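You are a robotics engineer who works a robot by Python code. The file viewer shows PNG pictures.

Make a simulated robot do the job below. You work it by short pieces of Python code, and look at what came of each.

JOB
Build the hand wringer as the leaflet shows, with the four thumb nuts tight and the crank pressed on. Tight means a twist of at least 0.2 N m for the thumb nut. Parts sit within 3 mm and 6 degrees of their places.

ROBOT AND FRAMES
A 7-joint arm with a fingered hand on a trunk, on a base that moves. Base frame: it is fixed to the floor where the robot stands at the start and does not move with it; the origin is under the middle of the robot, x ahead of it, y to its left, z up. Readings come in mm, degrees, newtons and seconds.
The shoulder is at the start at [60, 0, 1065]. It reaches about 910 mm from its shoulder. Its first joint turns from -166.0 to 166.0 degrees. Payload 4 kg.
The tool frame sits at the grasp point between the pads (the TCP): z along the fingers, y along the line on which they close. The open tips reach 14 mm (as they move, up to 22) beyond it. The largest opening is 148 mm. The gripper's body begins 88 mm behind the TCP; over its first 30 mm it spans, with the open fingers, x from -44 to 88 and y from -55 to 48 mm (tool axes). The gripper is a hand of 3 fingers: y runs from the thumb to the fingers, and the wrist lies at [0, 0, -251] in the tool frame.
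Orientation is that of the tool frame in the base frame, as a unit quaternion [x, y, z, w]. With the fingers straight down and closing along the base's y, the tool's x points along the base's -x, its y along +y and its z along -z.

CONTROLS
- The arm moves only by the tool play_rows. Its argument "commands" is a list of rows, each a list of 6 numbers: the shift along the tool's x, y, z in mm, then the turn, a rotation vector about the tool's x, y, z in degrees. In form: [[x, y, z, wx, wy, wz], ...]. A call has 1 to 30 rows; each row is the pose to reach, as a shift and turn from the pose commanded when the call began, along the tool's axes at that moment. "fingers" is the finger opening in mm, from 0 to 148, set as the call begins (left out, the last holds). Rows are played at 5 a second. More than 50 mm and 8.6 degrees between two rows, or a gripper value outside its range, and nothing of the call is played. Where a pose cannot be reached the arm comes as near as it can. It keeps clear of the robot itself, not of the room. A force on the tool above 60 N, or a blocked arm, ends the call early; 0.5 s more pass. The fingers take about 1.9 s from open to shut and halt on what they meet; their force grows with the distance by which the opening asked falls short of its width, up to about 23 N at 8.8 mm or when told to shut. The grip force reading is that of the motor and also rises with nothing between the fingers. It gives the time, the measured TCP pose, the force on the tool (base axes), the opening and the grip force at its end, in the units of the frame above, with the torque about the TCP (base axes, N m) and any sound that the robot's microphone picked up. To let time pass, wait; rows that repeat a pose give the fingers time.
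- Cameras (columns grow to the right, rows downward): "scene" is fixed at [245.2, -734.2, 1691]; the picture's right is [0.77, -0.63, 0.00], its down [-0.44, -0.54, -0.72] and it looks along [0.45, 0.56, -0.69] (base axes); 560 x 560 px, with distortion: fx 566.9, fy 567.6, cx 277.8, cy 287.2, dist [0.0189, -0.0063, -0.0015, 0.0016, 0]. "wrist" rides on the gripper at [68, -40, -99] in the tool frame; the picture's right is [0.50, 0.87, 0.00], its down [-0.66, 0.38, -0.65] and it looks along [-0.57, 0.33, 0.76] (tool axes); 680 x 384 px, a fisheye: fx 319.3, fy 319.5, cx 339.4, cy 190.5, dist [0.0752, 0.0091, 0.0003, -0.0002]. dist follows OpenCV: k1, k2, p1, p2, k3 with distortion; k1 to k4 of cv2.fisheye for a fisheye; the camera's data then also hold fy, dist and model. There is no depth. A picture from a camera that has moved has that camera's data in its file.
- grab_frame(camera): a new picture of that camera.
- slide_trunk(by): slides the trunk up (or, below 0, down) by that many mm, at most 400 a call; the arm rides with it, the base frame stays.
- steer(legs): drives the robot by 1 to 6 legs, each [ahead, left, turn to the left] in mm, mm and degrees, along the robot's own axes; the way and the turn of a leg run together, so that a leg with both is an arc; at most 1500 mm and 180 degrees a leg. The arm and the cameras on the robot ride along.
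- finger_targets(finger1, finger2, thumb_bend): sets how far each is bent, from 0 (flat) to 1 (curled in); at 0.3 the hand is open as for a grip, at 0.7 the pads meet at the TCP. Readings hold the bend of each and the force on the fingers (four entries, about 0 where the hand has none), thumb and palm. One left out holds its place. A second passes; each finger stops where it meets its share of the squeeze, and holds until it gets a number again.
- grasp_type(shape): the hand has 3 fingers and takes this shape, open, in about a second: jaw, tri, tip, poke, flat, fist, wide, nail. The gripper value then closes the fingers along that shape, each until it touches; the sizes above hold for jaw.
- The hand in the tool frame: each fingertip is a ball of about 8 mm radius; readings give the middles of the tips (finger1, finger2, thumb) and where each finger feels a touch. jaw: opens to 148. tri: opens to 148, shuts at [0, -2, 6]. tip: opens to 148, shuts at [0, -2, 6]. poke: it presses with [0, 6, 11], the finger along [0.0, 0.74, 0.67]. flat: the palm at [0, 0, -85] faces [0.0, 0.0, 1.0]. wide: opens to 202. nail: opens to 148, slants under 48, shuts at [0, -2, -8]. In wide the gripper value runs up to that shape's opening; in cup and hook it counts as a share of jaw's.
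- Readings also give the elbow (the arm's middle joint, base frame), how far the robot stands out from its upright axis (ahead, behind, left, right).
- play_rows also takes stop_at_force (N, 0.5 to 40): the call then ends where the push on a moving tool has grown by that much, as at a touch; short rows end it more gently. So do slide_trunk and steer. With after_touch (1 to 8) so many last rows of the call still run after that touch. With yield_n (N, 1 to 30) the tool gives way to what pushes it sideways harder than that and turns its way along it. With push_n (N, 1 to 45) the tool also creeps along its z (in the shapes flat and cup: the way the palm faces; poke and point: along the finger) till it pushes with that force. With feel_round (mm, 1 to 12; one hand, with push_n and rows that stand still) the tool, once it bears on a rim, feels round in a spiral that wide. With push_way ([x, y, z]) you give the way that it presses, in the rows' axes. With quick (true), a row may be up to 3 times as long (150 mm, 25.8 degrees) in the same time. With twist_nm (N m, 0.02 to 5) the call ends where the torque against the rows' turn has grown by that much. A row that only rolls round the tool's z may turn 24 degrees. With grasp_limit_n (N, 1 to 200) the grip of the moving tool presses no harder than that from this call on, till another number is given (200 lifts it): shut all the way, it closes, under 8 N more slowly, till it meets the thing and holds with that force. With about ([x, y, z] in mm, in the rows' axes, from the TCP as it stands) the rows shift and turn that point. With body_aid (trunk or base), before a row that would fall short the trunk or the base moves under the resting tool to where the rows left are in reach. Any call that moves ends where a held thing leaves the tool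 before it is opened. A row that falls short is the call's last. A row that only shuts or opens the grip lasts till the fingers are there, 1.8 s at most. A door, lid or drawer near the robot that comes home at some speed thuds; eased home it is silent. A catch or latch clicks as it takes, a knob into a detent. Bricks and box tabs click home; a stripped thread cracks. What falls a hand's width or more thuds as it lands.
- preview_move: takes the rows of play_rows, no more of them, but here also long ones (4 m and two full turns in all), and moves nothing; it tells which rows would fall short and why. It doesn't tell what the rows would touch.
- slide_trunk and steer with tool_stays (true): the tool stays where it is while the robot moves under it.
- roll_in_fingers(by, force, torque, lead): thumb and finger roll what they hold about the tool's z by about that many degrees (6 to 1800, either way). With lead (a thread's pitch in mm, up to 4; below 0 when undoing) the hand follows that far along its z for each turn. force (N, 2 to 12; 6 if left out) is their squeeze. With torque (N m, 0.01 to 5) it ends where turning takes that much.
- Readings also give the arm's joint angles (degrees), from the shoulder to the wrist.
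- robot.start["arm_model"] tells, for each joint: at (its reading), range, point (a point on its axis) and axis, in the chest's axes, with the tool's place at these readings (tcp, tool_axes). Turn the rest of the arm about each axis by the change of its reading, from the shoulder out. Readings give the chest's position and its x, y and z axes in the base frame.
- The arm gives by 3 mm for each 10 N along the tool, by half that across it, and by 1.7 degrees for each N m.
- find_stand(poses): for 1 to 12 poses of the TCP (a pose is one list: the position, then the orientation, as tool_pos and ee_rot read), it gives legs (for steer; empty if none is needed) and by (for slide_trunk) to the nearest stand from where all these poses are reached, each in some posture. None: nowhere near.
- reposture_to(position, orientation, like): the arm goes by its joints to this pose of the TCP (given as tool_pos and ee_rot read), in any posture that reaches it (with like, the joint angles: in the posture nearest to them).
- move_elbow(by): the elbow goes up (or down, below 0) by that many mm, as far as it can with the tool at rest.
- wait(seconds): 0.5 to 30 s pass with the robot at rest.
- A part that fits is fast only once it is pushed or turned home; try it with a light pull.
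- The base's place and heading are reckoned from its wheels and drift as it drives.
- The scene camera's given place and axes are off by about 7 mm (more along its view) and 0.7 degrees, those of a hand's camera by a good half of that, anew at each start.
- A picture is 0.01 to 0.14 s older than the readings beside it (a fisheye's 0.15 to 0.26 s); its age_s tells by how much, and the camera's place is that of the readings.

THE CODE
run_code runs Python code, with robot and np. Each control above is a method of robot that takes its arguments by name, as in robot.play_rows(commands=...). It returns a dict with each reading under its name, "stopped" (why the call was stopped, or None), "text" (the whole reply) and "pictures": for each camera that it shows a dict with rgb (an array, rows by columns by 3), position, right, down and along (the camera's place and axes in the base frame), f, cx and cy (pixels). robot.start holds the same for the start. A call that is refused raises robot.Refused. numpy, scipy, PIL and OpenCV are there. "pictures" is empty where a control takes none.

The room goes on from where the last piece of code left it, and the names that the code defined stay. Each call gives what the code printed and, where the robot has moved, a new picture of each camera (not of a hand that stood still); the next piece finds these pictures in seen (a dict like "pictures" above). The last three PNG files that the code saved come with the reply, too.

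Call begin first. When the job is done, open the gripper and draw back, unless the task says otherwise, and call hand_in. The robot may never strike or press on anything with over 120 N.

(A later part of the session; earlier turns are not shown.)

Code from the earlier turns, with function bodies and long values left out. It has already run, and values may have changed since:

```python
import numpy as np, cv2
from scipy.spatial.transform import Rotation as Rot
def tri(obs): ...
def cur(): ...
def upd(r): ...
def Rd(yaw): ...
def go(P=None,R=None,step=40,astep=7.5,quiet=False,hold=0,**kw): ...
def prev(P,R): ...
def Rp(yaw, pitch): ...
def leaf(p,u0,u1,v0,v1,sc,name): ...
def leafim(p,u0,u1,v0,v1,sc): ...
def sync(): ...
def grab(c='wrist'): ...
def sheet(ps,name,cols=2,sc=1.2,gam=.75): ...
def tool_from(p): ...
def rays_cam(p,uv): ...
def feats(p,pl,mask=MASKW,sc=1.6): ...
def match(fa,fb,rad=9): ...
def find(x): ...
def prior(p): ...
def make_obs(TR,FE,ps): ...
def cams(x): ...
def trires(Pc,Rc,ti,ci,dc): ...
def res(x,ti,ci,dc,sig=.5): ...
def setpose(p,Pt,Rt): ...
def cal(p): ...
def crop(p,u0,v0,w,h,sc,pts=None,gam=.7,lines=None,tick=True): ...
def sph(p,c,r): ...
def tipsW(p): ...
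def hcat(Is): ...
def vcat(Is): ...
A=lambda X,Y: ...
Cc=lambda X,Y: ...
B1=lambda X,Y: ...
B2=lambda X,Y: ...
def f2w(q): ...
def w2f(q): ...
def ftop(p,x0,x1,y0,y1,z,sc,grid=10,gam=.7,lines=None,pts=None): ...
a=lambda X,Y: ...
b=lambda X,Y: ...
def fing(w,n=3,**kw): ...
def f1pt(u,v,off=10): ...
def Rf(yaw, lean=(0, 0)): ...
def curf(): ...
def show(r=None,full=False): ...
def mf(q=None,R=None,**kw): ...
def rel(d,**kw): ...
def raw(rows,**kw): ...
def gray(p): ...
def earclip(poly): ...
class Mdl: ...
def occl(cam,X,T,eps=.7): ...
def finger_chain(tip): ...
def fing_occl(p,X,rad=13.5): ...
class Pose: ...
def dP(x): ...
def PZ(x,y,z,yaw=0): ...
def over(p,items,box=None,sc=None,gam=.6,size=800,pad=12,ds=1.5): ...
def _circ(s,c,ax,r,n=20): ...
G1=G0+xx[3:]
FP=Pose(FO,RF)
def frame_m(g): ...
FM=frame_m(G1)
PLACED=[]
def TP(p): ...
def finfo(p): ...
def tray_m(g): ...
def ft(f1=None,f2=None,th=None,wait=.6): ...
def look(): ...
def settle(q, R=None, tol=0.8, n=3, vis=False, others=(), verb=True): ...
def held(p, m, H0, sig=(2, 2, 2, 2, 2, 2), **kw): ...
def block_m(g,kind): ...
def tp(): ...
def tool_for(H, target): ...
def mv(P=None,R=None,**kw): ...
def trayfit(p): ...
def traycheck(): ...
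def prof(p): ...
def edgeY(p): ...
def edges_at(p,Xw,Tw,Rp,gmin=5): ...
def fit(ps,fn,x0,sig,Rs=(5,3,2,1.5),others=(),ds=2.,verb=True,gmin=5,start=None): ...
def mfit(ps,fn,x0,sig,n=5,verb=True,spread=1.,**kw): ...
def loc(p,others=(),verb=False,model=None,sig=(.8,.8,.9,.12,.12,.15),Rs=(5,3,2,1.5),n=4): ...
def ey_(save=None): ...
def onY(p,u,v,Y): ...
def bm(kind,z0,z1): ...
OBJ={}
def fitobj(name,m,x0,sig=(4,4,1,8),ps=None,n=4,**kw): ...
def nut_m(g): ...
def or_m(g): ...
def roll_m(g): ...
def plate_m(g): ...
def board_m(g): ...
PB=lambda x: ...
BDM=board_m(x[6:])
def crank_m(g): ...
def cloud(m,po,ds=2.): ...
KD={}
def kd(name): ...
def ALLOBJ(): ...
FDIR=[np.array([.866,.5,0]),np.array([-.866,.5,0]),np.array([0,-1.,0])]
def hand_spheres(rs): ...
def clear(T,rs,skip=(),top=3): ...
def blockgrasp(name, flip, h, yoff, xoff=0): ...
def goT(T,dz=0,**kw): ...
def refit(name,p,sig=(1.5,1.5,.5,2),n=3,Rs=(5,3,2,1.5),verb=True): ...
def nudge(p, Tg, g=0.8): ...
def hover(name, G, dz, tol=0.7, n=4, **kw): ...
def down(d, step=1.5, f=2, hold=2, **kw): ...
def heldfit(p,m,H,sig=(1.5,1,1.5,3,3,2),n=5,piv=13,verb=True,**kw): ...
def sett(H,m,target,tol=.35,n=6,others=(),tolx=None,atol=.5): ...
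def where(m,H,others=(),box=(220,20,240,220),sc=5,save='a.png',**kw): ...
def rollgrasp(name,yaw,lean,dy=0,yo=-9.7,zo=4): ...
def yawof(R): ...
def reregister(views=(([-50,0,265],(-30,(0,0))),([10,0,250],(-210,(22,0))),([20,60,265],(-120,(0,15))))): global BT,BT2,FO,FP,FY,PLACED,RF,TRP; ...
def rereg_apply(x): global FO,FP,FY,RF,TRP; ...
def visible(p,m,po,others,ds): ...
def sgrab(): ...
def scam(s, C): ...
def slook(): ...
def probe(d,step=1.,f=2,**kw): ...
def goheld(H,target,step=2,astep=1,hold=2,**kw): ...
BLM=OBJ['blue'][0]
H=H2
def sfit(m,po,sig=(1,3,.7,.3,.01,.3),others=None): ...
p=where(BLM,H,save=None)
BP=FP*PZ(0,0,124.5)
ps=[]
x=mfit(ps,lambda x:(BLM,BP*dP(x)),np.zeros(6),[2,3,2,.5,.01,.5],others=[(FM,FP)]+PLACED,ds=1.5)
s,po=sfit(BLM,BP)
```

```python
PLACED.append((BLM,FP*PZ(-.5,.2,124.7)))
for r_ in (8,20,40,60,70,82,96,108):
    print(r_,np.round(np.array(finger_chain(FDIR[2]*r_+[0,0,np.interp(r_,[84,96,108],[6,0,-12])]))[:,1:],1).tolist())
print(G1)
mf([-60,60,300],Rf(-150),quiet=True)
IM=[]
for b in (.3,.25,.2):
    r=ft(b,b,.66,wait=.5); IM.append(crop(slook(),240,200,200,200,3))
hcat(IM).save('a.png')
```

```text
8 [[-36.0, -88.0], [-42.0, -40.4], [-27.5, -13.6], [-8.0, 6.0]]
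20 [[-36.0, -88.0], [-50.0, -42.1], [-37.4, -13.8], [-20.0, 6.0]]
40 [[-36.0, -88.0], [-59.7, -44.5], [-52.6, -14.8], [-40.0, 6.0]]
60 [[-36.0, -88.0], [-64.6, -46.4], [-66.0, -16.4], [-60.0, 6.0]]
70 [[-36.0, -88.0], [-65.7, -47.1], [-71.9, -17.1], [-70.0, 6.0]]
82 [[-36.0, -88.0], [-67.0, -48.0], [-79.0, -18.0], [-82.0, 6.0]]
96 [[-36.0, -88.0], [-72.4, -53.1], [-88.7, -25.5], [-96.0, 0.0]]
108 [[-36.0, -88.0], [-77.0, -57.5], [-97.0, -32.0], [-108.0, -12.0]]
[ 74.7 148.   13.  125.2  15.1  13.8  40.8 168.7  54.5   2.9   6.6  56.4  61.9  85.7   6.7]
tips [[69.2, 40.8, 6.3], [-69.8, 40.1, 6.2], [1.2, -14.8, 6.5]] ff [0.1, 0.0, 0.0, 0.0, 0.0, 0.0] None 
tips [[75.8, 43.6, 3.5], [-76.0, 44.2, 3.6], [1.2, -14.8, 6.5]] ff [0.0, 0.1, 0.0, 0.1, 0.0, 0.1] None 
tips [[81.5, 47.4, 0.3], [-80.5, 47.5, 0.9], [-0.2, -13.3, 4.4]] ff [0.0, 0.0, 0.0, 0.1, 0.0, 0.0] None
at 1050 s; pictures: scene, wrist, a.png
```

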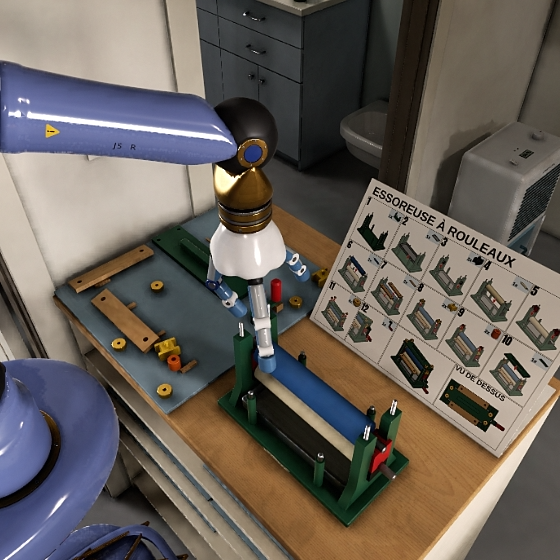

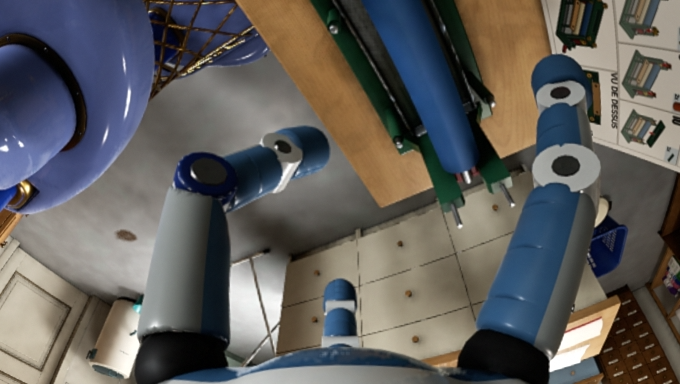

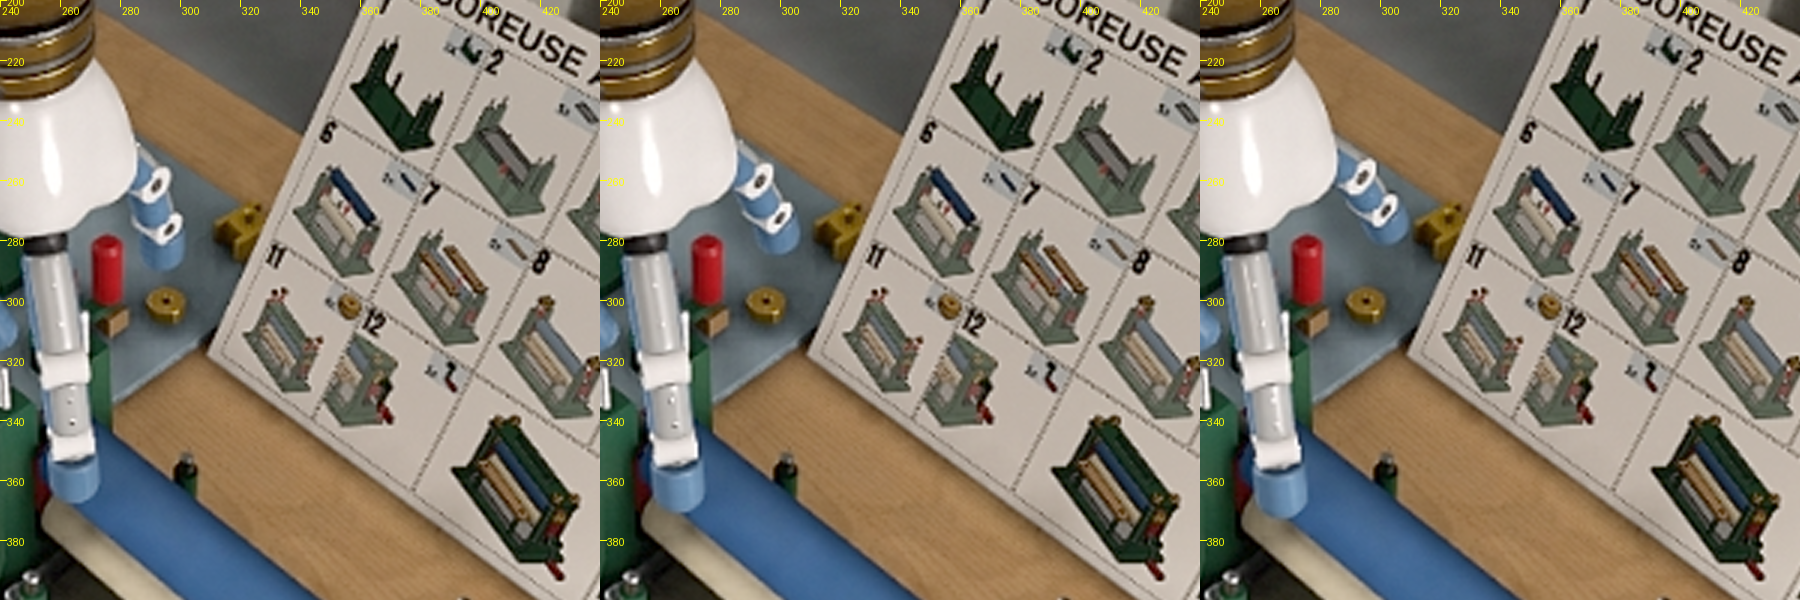

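```python
ft(.58,.58,.15,wait=0)
mf([-60,250,280],Rf(-30),quiet=True)
ps=[]
for q,yw in (([-70,400,170],60),([-100,425,110],90),([-40,500,170],70)):
    r=mf(q,Rf(yw),hold=3,quiet=True); ps.append(look()); print(r['elbow'],r['joint angles'])
def refit6(name,ps,sig=(2,2,1,1,2,1),n=4):
    m,po=OBJ[name]; oth=[v for k,v in OBJ.items() if k!=name]
    x=mfit(ps,lambda x:(m,po*dP(x)),np.zeros(6),sig,n=n,ds=1.5,gmin=3,others=oth); print(name,FP.inv()*po*dP(x)); return po*dP(x)
b1=refit6('board1',ps); b2=refit6('board2',ps)
hcat([ftop(ps[0],-150,90,300,620,15,3,grid=20),ftop(ps[2],-150,90,300,620,15,3,grid=20)]).save('a.png')
sheet(ps,'b.png')
```

```text
tips [[40.1, 23.0, 11.0], [-40.4, 22.9, 11.4], [-0.3, -79.2, 4.3]] ff [0.0, 0.1, 0.0, 0.0, 0.0, 0.0] None 
[360.5, -210.3, 1442.3] [27.1, 26.0, 70.9, 120.2, -30.3, 55.0, -93.0]
[405.3, -202.5, 1414.7] [18.8, 33.9, 68.6, 127.3, -44.3, 48.0, -104.6]
[421.9, -150.2, 1401.1] [4.2, 37.0, 62.7, 103.3, -36.5, 63.5, -92.3]
mfit [-1.31, 0.44, -2.03, 0.28, 0.23, -0.51] sd [0.11, 0.2, 0.28, 0.21, 0.25, 0.09] n 878 score 0.65
board1 ([-89.7, 419.8, 20.1] | [-0.06, -13.78, 0.03])
mfit [0.57, -0.37, -1.19, 0.22, -0.27, 0.12] sd [0.13, 0.11, 0.11, 0.13, 0.13, 0.15] n 1150 score 0.71
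board2 ([-22.6, 572.0, 19.7] | [0.14, 9.82, 87.78])
at 1061 s; pictures: scene, wrist, a.png, b.png
```

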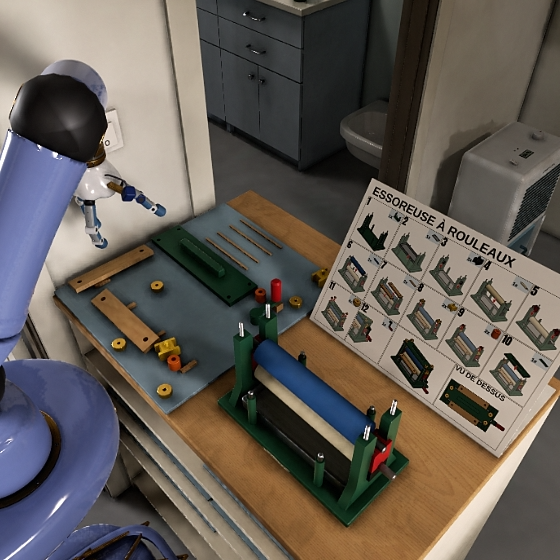

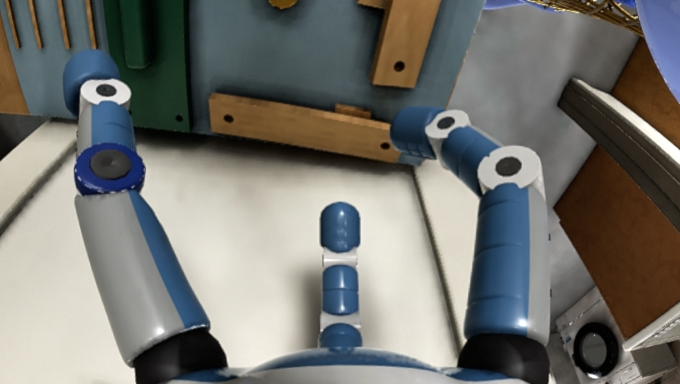

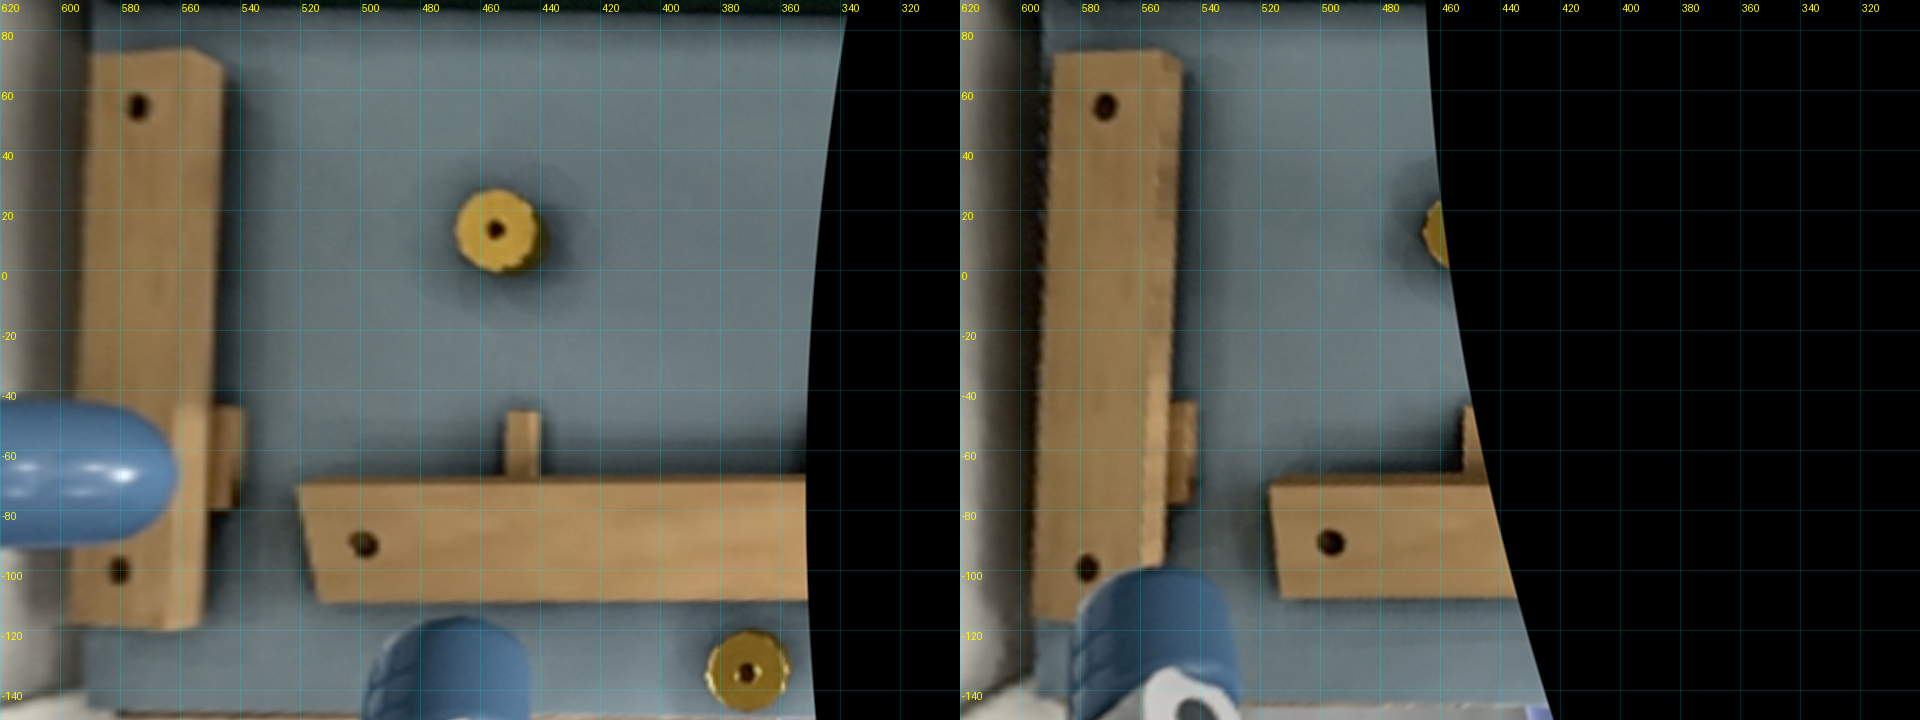

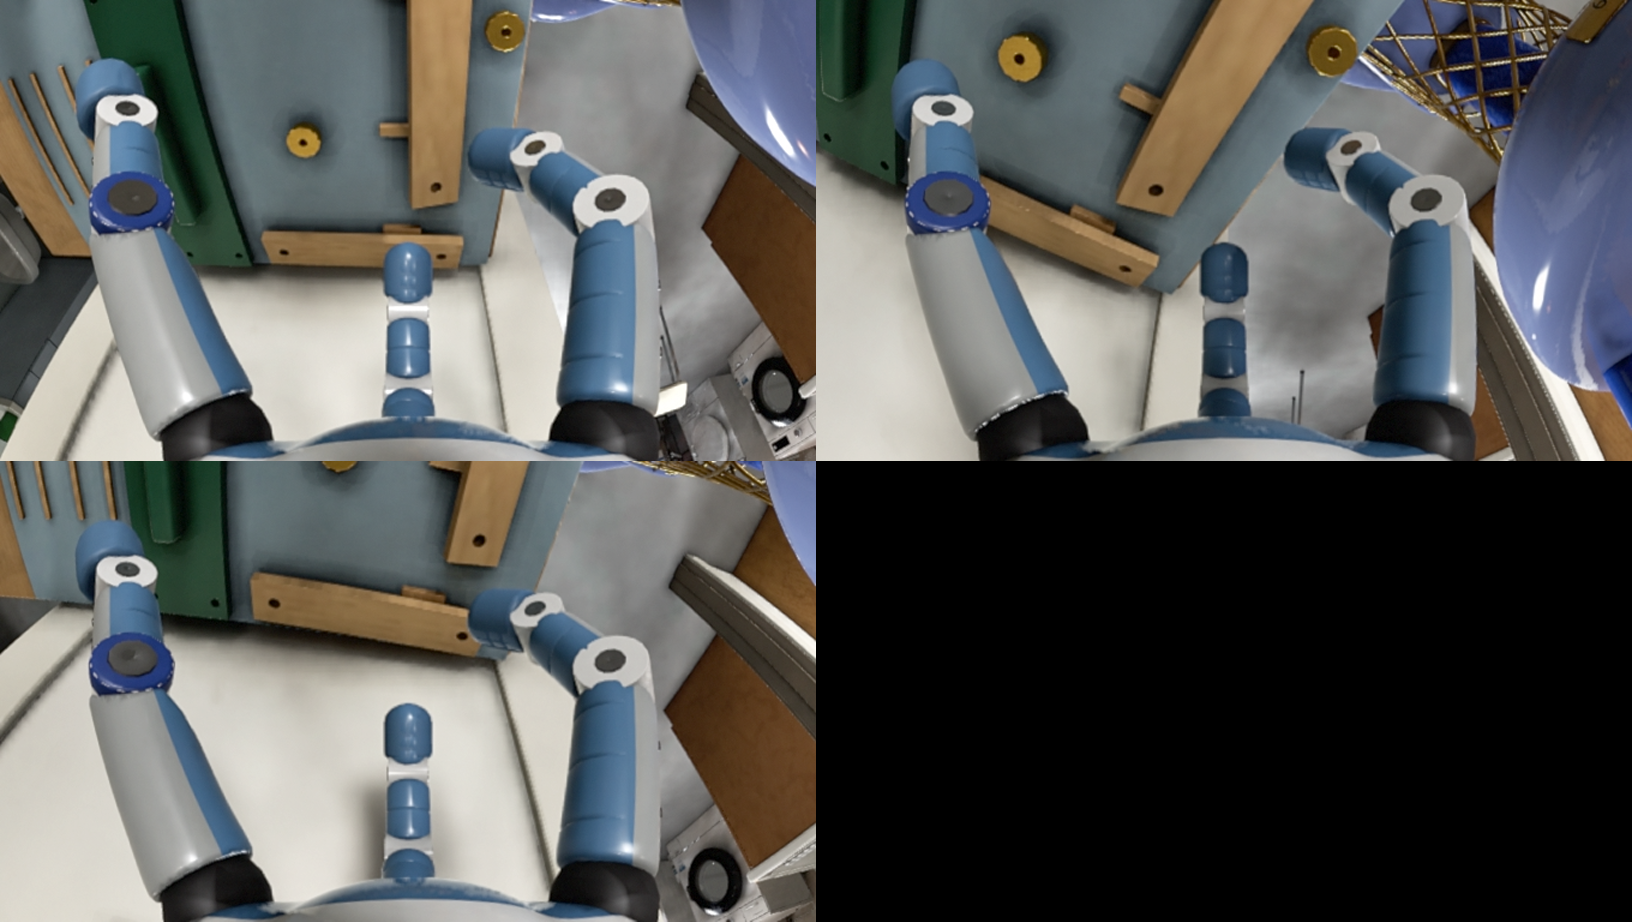

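```python
OBJ['board1']=(BDM,b1); OBJ['board2']=(BDM,b2); KD.clear()
r=upd(robot.wait(seconds=.5)); print(r['fingertips'])
T=Pose(f2w([-121+16,424,22]),Rf(90)); print(clear(T,(32,32,100),top=4))
mf([-105,424,110],Rf(90),quiet=True); mf([-105,424,45],Rf(90),step=8,hold=3,quiet=True)
p=settle([-105,424,40],Rf(90)); b1=refit6('board1',[p]); print(w2f(tipsW(p)[0]),w2f(tipsW(p)[1]))
r=down(24,step=1,f=2.5); p=look(); print([w2f(t) for t in tipsW(p)],r['finger forces']); b1=refit6('board1',[p])
over(p,[(BDM,b1)],box=(120,0,480,330),sc=2.2).save('a.png')
```

```text
[[28.1, 15.9, 5.8], [-28.4, 16.1, 6.4], [-0.4, -104.1, -6.6]]
[(-1.1, 'nut1', 'f1.2'), (2.8, 'board1', 'f2.2'), (11.6, 'nut3', 'f3.2'), (32.1, 'fix', 'f2.2')]
settle 2 err [ 0.2  0.6 -0.6] [0.21, -0.02, 0.02]
mfit [0.9, -0.88, 2.75, -0.13, -0.73, 0.31] sd [0.09, 0.45, 0.22, 0.16, 0.25, 0.08] n 357 score 0.90
board1 ([-89.5, 418.9, 23.0] | [-0.27, -14.51, 0.35])
[-121.1  395.3   34.9] [-121.4  451.8   34.3]
t=1071 f [-105.1  421.5   25.5] yaw 90.1 z [-0.004, -0.001] F [-0.3 -0.3  0.7] T [-0.05, 0.01, -0.03] w 110.3 gf 0.6 j7 -93.2 | stop: stopped in row 17: the force on the tool changed by as much as was asked; the commanded pose now lies on the row's line, as far along as the tool got ['touch: [[42.4, 23.1, 1.7], -, -]', "joints allow a turn about the tool's z of: [360.0, -90.0]", "stopped in row 17: the force on the tool changed by as much as was asked; the commanded pose now lies on the row's line, as far along as the tool got"]
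[array([-122.1,  394. ,   20.4]), array([-120.7,  450.9,   19.5]), array([ -0.5, 423.1,  32.1])] [0.7, 0.1, 0.0, 0.1, 0.1, 0.0]
mfit [1.07, -1.87, 2.87, 0.01, -0.88, 0.29] sd [0.08, 0.44, 0.19, 0.13, 0.23, 0.07] n 363 score 0.90
board1 ([-89.3, 417.9, 23.1] | [-0.13, -14.66, 0.33])
at 1071 s; pictures: scene, wrist, a.png
```

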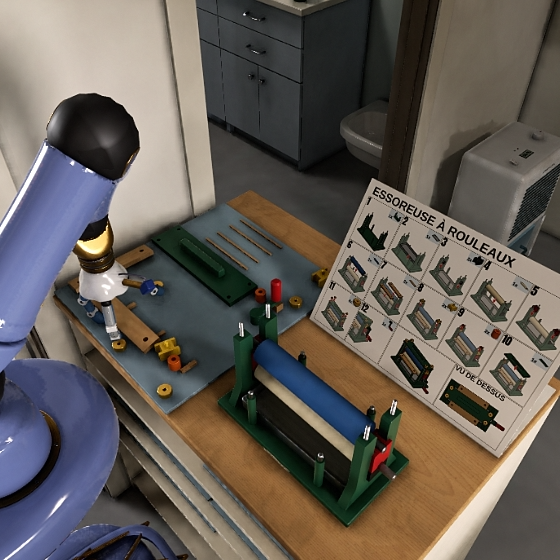

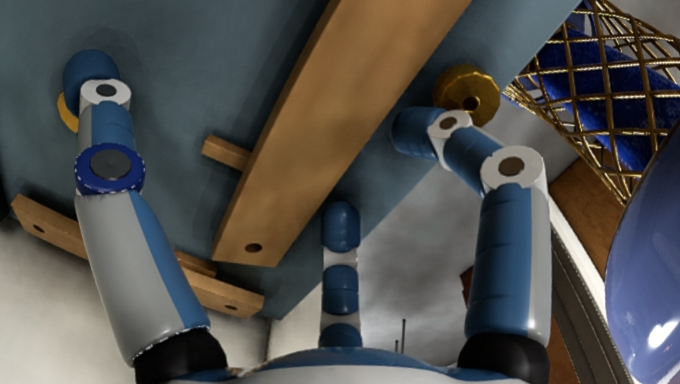

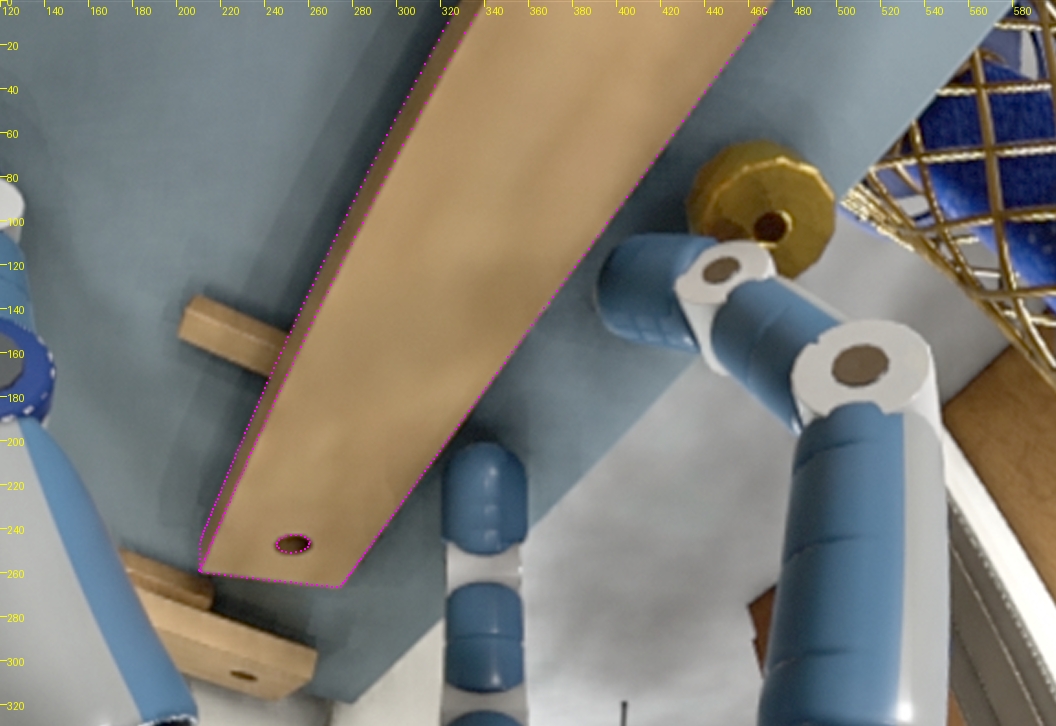

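```python
OBJ['board1']=(BDM,b1); KD.clear()
probe([0,5,5],f=4)
ft(.61,.61,.08,wait=1)
p=settle([-120+12.5,428,29],Rf(90)); print([w2f(t) for t in tipsW(p)])
r=down(12,step=.6,f=2.5); p=look(); print([w2f(t) for t in tipsW(p)],r['finger forces']); b1=refit6('board1',[p])
```

```text
t=1073 f [-105.8  427.9   32. ] yaw 90.1 z [-0.001, -0.001] F [ 0.2 -0.2 -0.6] T [0.01, 0.01, 0.0] w 108.5 gf 0.0 j7 -93.5   ["joints allow a turn about the tool's z of: [360.0, -90.0]"]
tips [[21.9, 12.3, 5.9], [-20.0, 11.8, 6.4], [0.2, -111.0, -11.9]] ff [0.1, 0.0, 0.1, 0.0, 0.1, 0.0] None 
settle 3 err [ 2.   0.4 -0.4] [0.14, -0.01, 0.06]
[array([-121.8,  405.7,   23.5]), array([-121.4,  447.6,   23. ]), array([  1.5, 427.5,  41. ])]
t=1081 f [-108.6  427.4   23.3] yaw 90.1 z [-0.004, -0.001] F [-0.7 -0.4  1.4] T [0.0, 0.02, 0.01] w 111.6 gf 0.4 j7 -91.8 | stop: stopped in row 11: the force on the tool changed by as much as was asked; the commanded pose now lies on the row's line, as far along as the tool got ['touch: [[20.1, 12.0, 15.5], [-22.3, 11.4, 14.9], -]', "joints allow a turn about the tool's z of: [360.0, -90.0]", "stopped in row 11: the force on the tool changed by as much as was asked; the commanded pose now lies on the row's line, as far along as the tool got"]
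[array([-119.4,  406.3,   16.8]), array([-120.1,  450.5,   16.2]), array([  4. , 428.1,  34.2])] [0.6, 0.5, 0.0, 0.0, 0.1, 0.0]
mfit [0.72, -0.28, -0.74, -0.08, -0.09, -0.01] sd [0.07, 0.41, 0.18, 0.13, 0.23, 0.07] n 348 score 0.91
board1 ([-88.4, 417.6, 22.6] | [-0.2, -14.74, 0.32])
at 1081 s; pictures: scene, wrist
```

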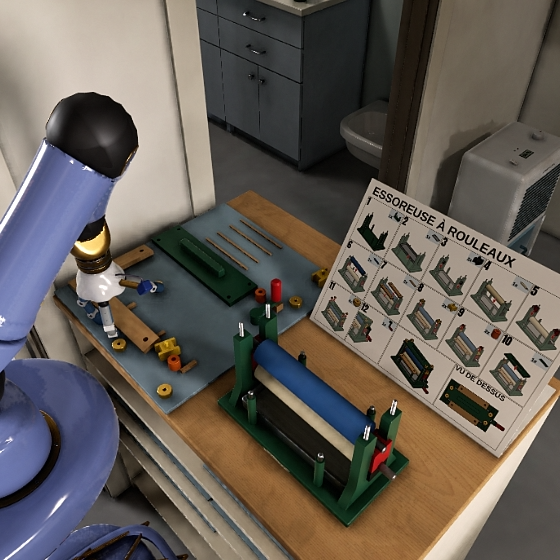

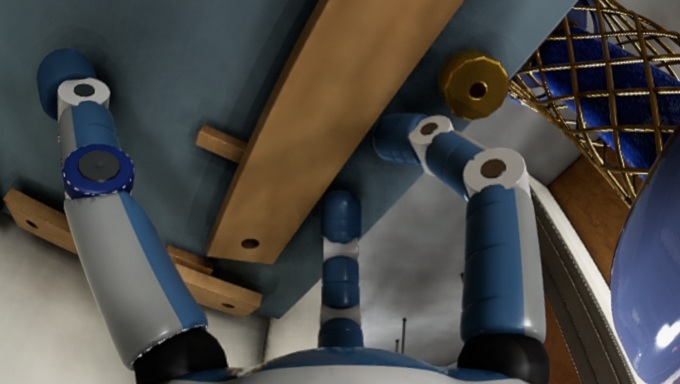

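```python
r=probe([12,0,.9],step=.7,f=5); p=look(); print([w2f(t) for t in tipsW(p)],r['finger forces'])
OBJ['board1']=(BDM,FP*PZ(9,0,0)*FP.inv()*b1); b1=refit6('board1',[p],sig=(4,2,2,1,5,2),n=8)
over(p,[(BDM,b1)],box=(120,0,480,330),sc=2.2).save('a.png')
```

```text
t=1082 f [-108.5  427.2   23.5] yaw 90.1 z [-0.004, -0.001] F [-0.3  0.  -0.4] T [0.0, 0.0, 0.06] w 112.5 gf 0.1 j7 -91.9 | stop: stopped in row 2: the held thing left the tool; the commanded pose is now the measured one ["joints allow a turn about the tool's z of: [360.0, -90.0]", 'stopped in row 2: the held thing left the tool; the commanded pose is now the measured one']
[array([-119.7,  406.9,   17.5]), array([-120. ,  450.3,   16.4]), array([  4.1, 428. ,  34.3])] [0.1, 0.1, 0.1, 0.0, 0.0, 0.0]
mfit [-5.32, -0.83, 0.24, -0.16, -10.53, 0.05] sd [0.24, 1.31, 0.84, 0.6, 0.4, 0.23] n 341 score 0.31
board1 ([-84.6, 416.8, 21.5] | [-0.4, -25.28, 0.43])
at 1082 s; pictures: scene, wrist, a.png
```

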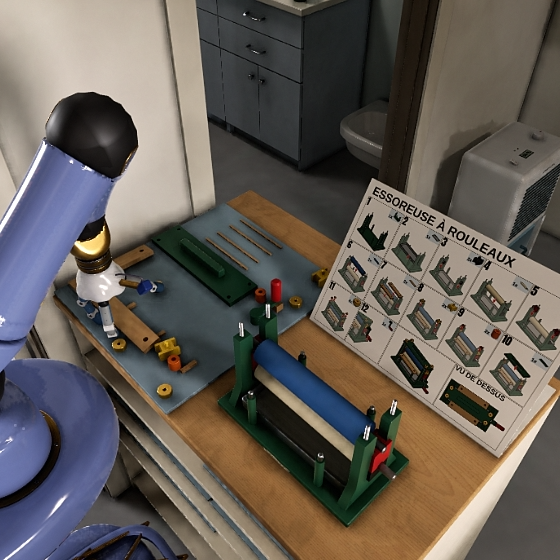

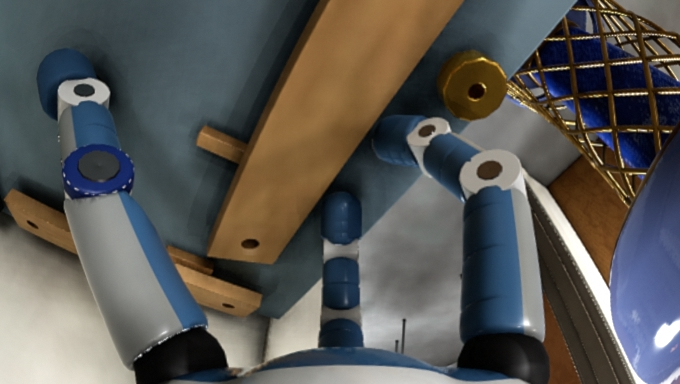

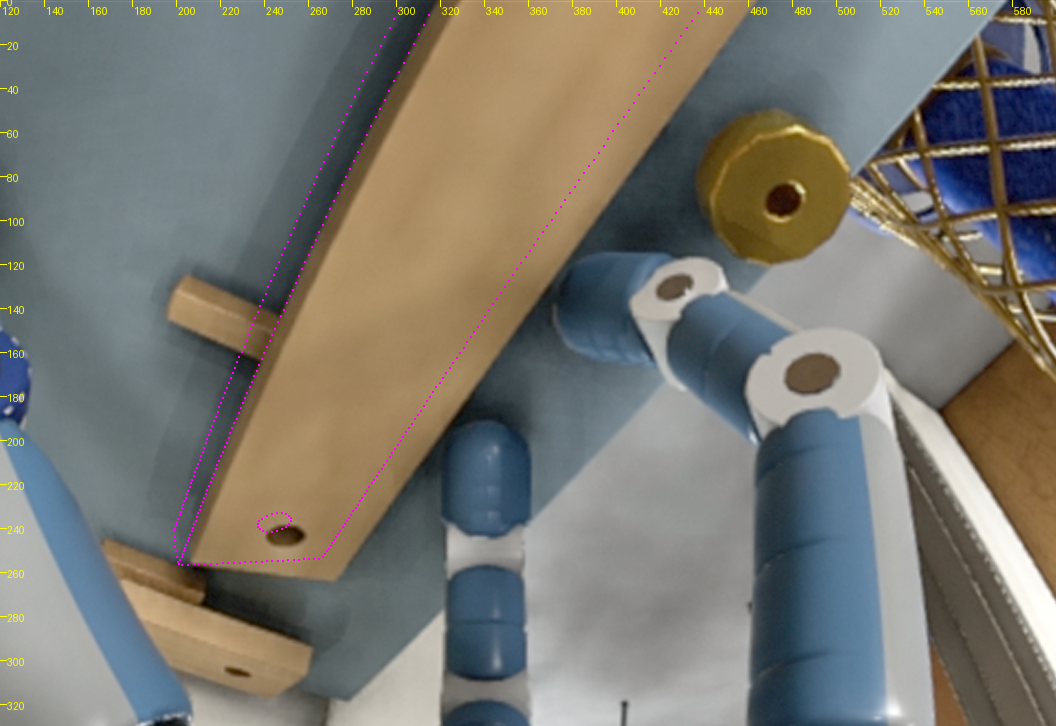

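```python
r=probe([13,0,.3],step=.7,f=5); p=look(); print([w2f(t) for t in tipsW(p)],r['finger forces'])
OBJ['board1']=(BDM,FP*Pose([-79,417.6,24],Rot.from_euler('y',-19,degrees=True))); b1=refit6('board1',[p],sig=(3,2,2,1,4,2),n=8)
over(p,[(BDM,b1)],box=(120,0,480,330),sc=2.2).save('a.png')
```

```text
t=1086 f [-94.5 427.5  23.9] yaw 90.1 z [-0.004, -0.001] F [-0.1 -0.2  0.4] T [0.02, -0.04, -0.01] w 111.8 gf 0.2 j7 -94.3   ["joints allow a turn about the tool's z of: [360.0, -90.0]"]
[array([-106.6,  406.8,   17.4]), array([-107.6,  449.6,   16.9]), array([ 16.6, 428.2,  34.8])] [0.1, 0.2, 0.0, 0.0, 0.0, 0.1]
mfit [-0.84, 0.54, 1.31, 1.17, 3.11, 0.23] sd [0.1, 0.43, 0.19, 0.13, 0.23, 0.08] n 336 score 0.90
board1 ([-80.2, 418.1, 25.0] | [1.09, -15.89, 0.27])
at 1086 s; pictures: scene, wrist, a.png
```

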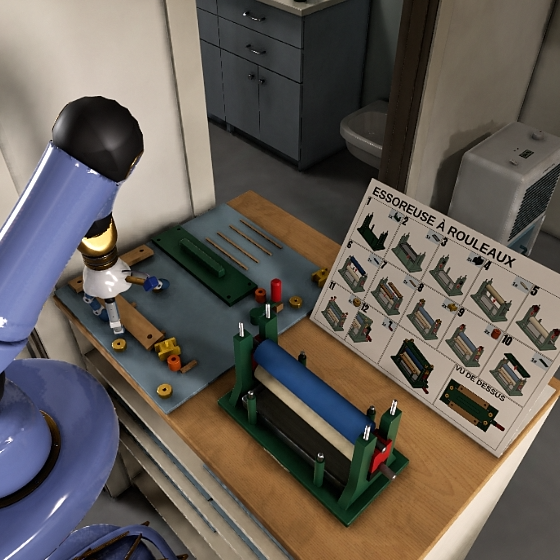

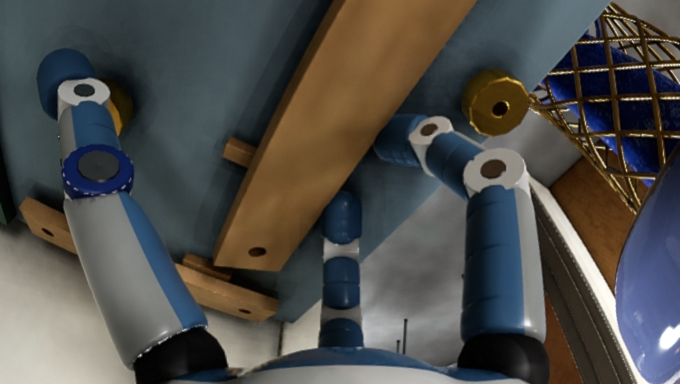

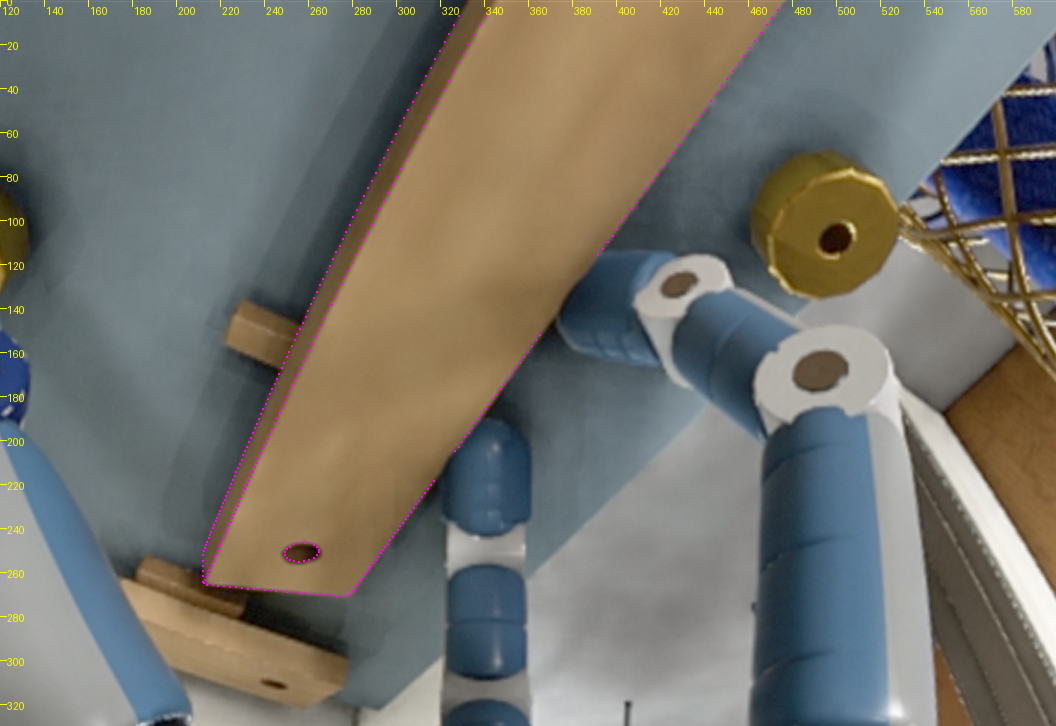

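```python
r=probe([17,0,1.5],step=.7,f=5); p=look(); print([w2f(t) for t in tipsW(p)],r['finger forces'])
probe([-4,0,3],f=5); down(-40,step=4,f=None); p=look()
OBJ['board1']=(BDM,FP*PZ(-62,418,25)); b1=refit6('board1',[p],sig=(3,2,2,1,4,2),n=8)
over(p,[(BDM,b1)],box=(120,0,480,330),sc=2.2).save('a.png')
```

```text
t=1091 f [-78.5 426.6  23.8] yaw 90.1 z [-0.004, -0.001] F [0.  0.3 0. ] T [0.01, 0.03, -0.02] w 111.9 gf 0.3 j7 -97.3   ["joints allow a turn about the tool's z of: [360.0, -80.0]"]
[array([-90.7, 405.4,  18.5]), array([-91.6, 448.2,  18. ]), array([ 32.6, 426.8,  35.9])] [0.2, 0.0, 0.0, 0.0, 0.0, 0.0]
t=1093 f [-81.3 427.3  27.8] yaw 90.1 z [-0.001, -0.001] F [-0.1 -0.1 -0.7] T [0.01, 0.0, 0.02] w 111.8 gf 0.1 j7 -97.3   ["joints allow a turn about the tool's z of: [360.0, -80.0]"]
t=1095 f [-83.2 427.8  67.7] yaw 90.1 z [-0.001, -0.001] F [-0.3 -0.8  0. ] T [0.0, 0.01, 0.05] w 111.8 gf 0.1 j7 -102.3   ['mean force: [0.14, -0.23, 0.27]', "joints allow a turn about the tool's z of: [360.0, -80.0]"]
mfit [-1.26, -0.18, -1.36, 0.13, 0.99, -0.04] sd [0.05, 0.38, 0.2, 0.23, 0.33, 0.05] n 332 score 0.93
board1 ([-63.3, 417.8, 23.6] | [0.13, 0.99, -0.04])
at 1095 s; pictures: scene, wrist, a.png
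```

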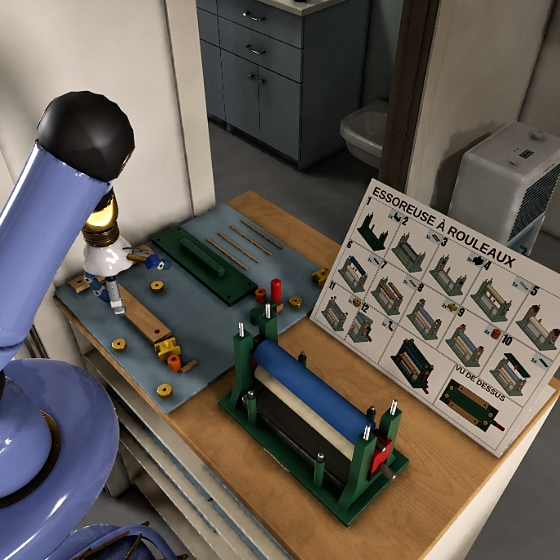

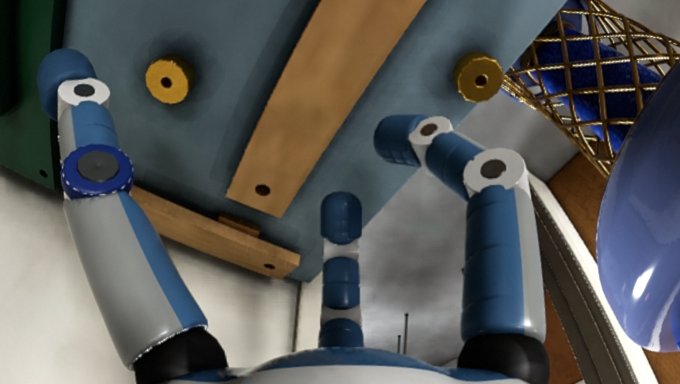

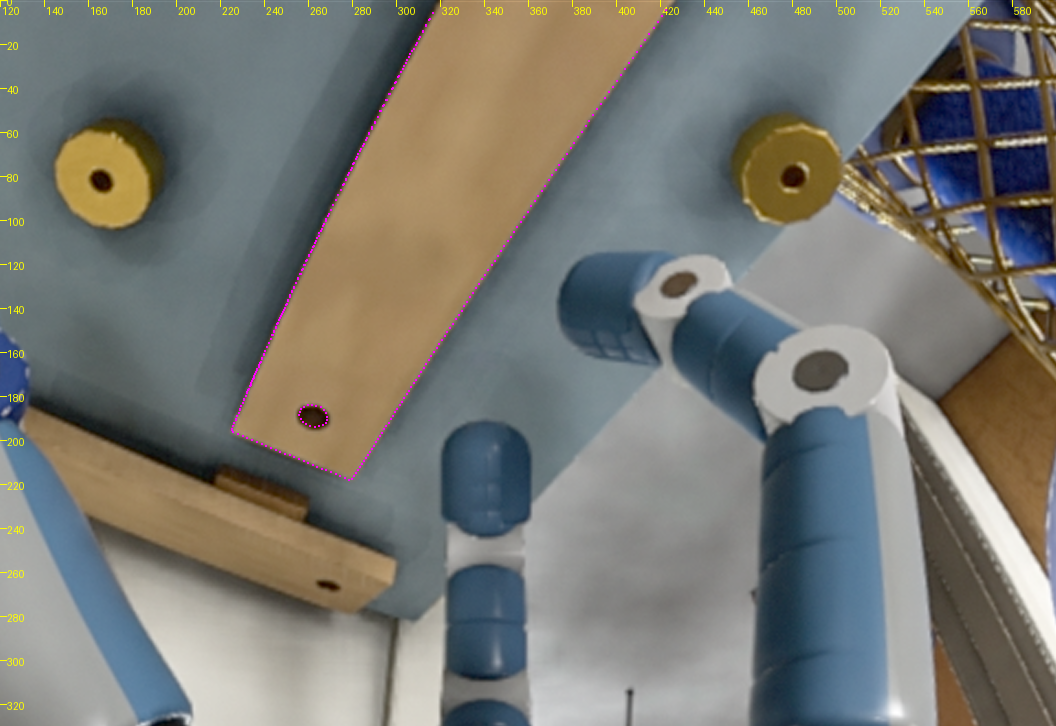

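```python
OBJ['board1']=(BDM,FP*PZ(-63.3,417.8,24,0)); KD.clear()
def boardG(yaw,lam,yo=11.5,zb=-4.6):
    R=Rd(yaw)*Rot.from_euler('x',lam,degrees=True); return Pose(np.array([0,0,zb])-R.apply([0,yo,6.2]),R)
for lam in (4,-4):
    G_=boardG(-90,lam); print(lam,G_(np.array([[69.5,40.5,6.2],[0,-15.5,6.2]])))
lam=4 if boardG(-90,4)(np.array([[69.5,40.5,6.2]]))[0,2]>-4.6 else -4
GD=boardG(-90,lam); T=OBJ['board1'][1]*GD; print(clear(T,(85,85,23),top=5))
mf([-70,420,130],Rf(90),quiet=True); ft(.27,.27,.62,wait=0)
goT(T,dz=90,hold=2); r=upd(robot.wait(seconds=.5)); print(r['fingertips'])
p,po,e=hover('board1',GD,45,sig=(1.5,2,.7,1)); OBJ['board1']=(BDM,po)
over(p,[(BDM,po)],box=(120,0,560,330),sc=2).save('a.png')
```

```text
4 [[ 28.9  69.5  -6.6]
 [-26.9  -0.   -2.7]]
-4 [[ 28.9  69.5  -2.6]
 [-26.9  -0.   -6.5]]
[(1.2, 'board1', 'f1.2'), (5.8, 'fix', 'f2.2'), (29.9, 'nut1', 'f3.2'), (30.9, 'yel1', 'f2.2'), (38.9, 'nut3', 'f1.2')]
tips [[63.1, 35.8, 7.8], [-62.0, 36.4, 7.2], [-0.6, -35.6, 11.7]] ff [0.1, 0.0, 0.0, 0.0, 0.1, 0.1] None 
t=1104 f [-75.3 417.9 114. ] yaw -89.8 z [0.065, 0.001] F [-0.7  0.5 -0.5] T [-0.01, -0.01, -0.02] w 83.5 gf 0.0 j7 45.9   ['mean force: [-0.22, -0.31, 0.01]', "joints allow a turn about the tool's z of: [200.0, -260.0]"]
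[[74.3, 42.2, 4.8], [-73.9, 42.6, 5.3], [0.2, -23.1, 6.1]]
hover 2 err [ 0.4  0.6 -1.9] [0.2 0.3 0.2] thing ([-63.4, 418.0, 24.2] | [0.0, 0.0, -0.02]) score 0.90
at 1111 s; pictures: scene, wrist, a.png
```

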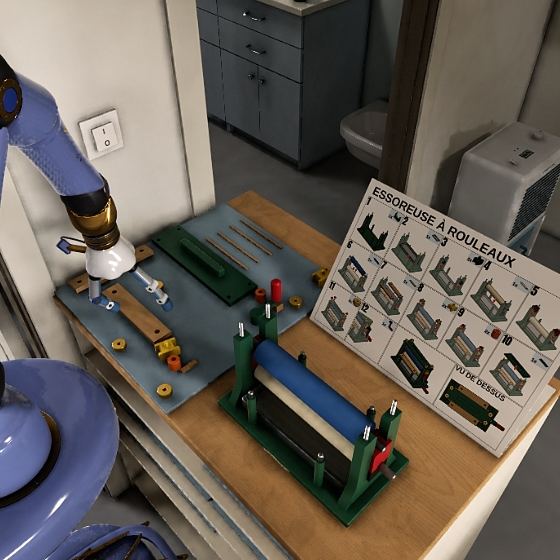

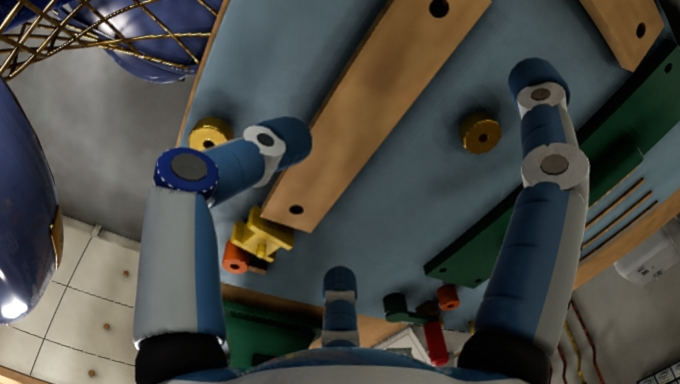

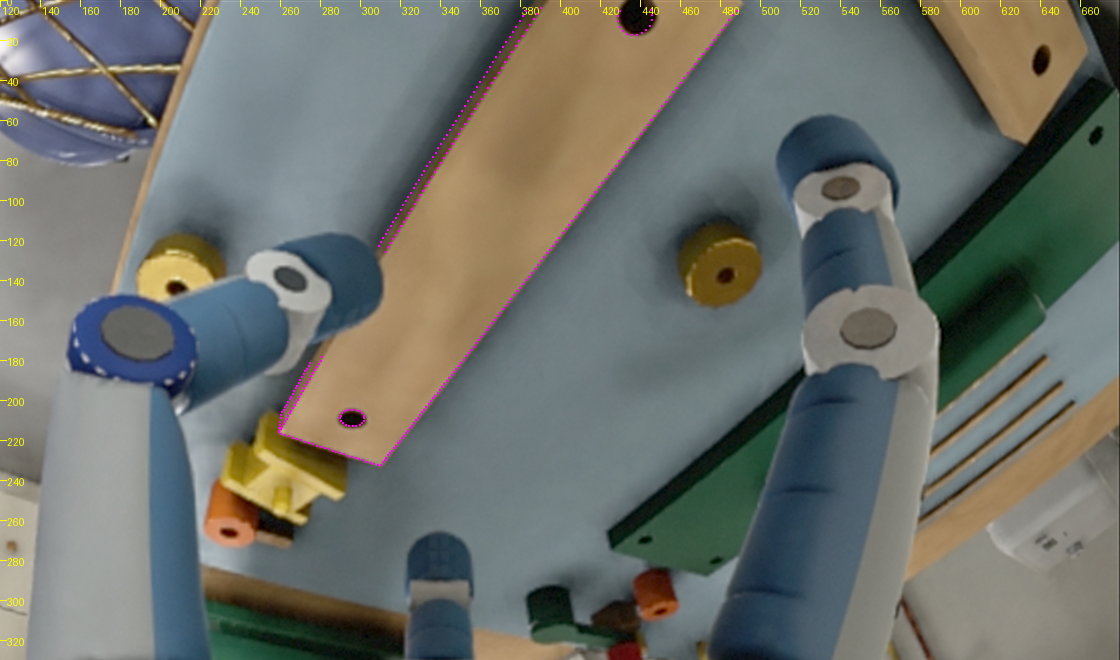

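```python
down(29,step=3,f=3)
p,po,e=hover('board1',GD,17,sig=(1.5,1.5,.7,1),tol=.6); OBJ['board1']=(BDM,po)
r=down(17-e[2],step=1,f=3); p=look(); po=refit('board1',p,sig=(1.5,1.5,1,1)); print(FP.inv()*po,TP(p).inv()*po); print(np.round(po.inv()(tipsW(p)),1),r['finger forces'])
over(p,[(BDM,po)],box=(120,0,560,330),sc=2).save('a.png')
```

```text
t=1114 f [-75.7 416.9  42.8] yaw -89.8 z [0.073, -0.005] F [ 1.2 -0.3 -0.1] T [-0.01, 0.01, 0.0] w 83.5 gf 0.1 j7 56.3   ['mean force: [-0.4, 0.11, 0.07]', "joints allow a turn about the tool's z of: [200.0, -270.0]"]
hover 3 err [ 0.3  0.2 -0.4] [-0.2 -0.1 -0.3] thing ([-62.9, 419.7, 24.6] | [0.0, 0.0, -0.0]) score 0.85
t=1121 f [-73.8 418.6  24.1] yaw -90.2 z [0.065, 0.003] F [-0.4  0.3  0.3] T [0.02, -0.02, -0.01] w 81.4 gf 0.1 j7 57.8   ['mean force: [0.04, -0.06, 0.45]', "joints allow a turn about the tool's z of: [200.0, -270.0]"]
mfit [1.09, -1.22, -0.02, 0.11] sd [0.04, 0.07, 0.08, 0.03] n 409 score 0.84
([-61.8, 418.5, 24.6] | [0.0, 0.0, 0.11]) ([-0.1, 11.9, 0.6] | [179.91, -3.73, 89.73])
[[ 30.9  74.3  -2.1]
 [ 30.6 -73.9  -2.9]
 [-31.   -0.2  -5. ]] [0.1, 0.0, 0.1, 0.0, 0.1, 0.0]
at 1121 s; pictures: scene, wrist, a.png
```

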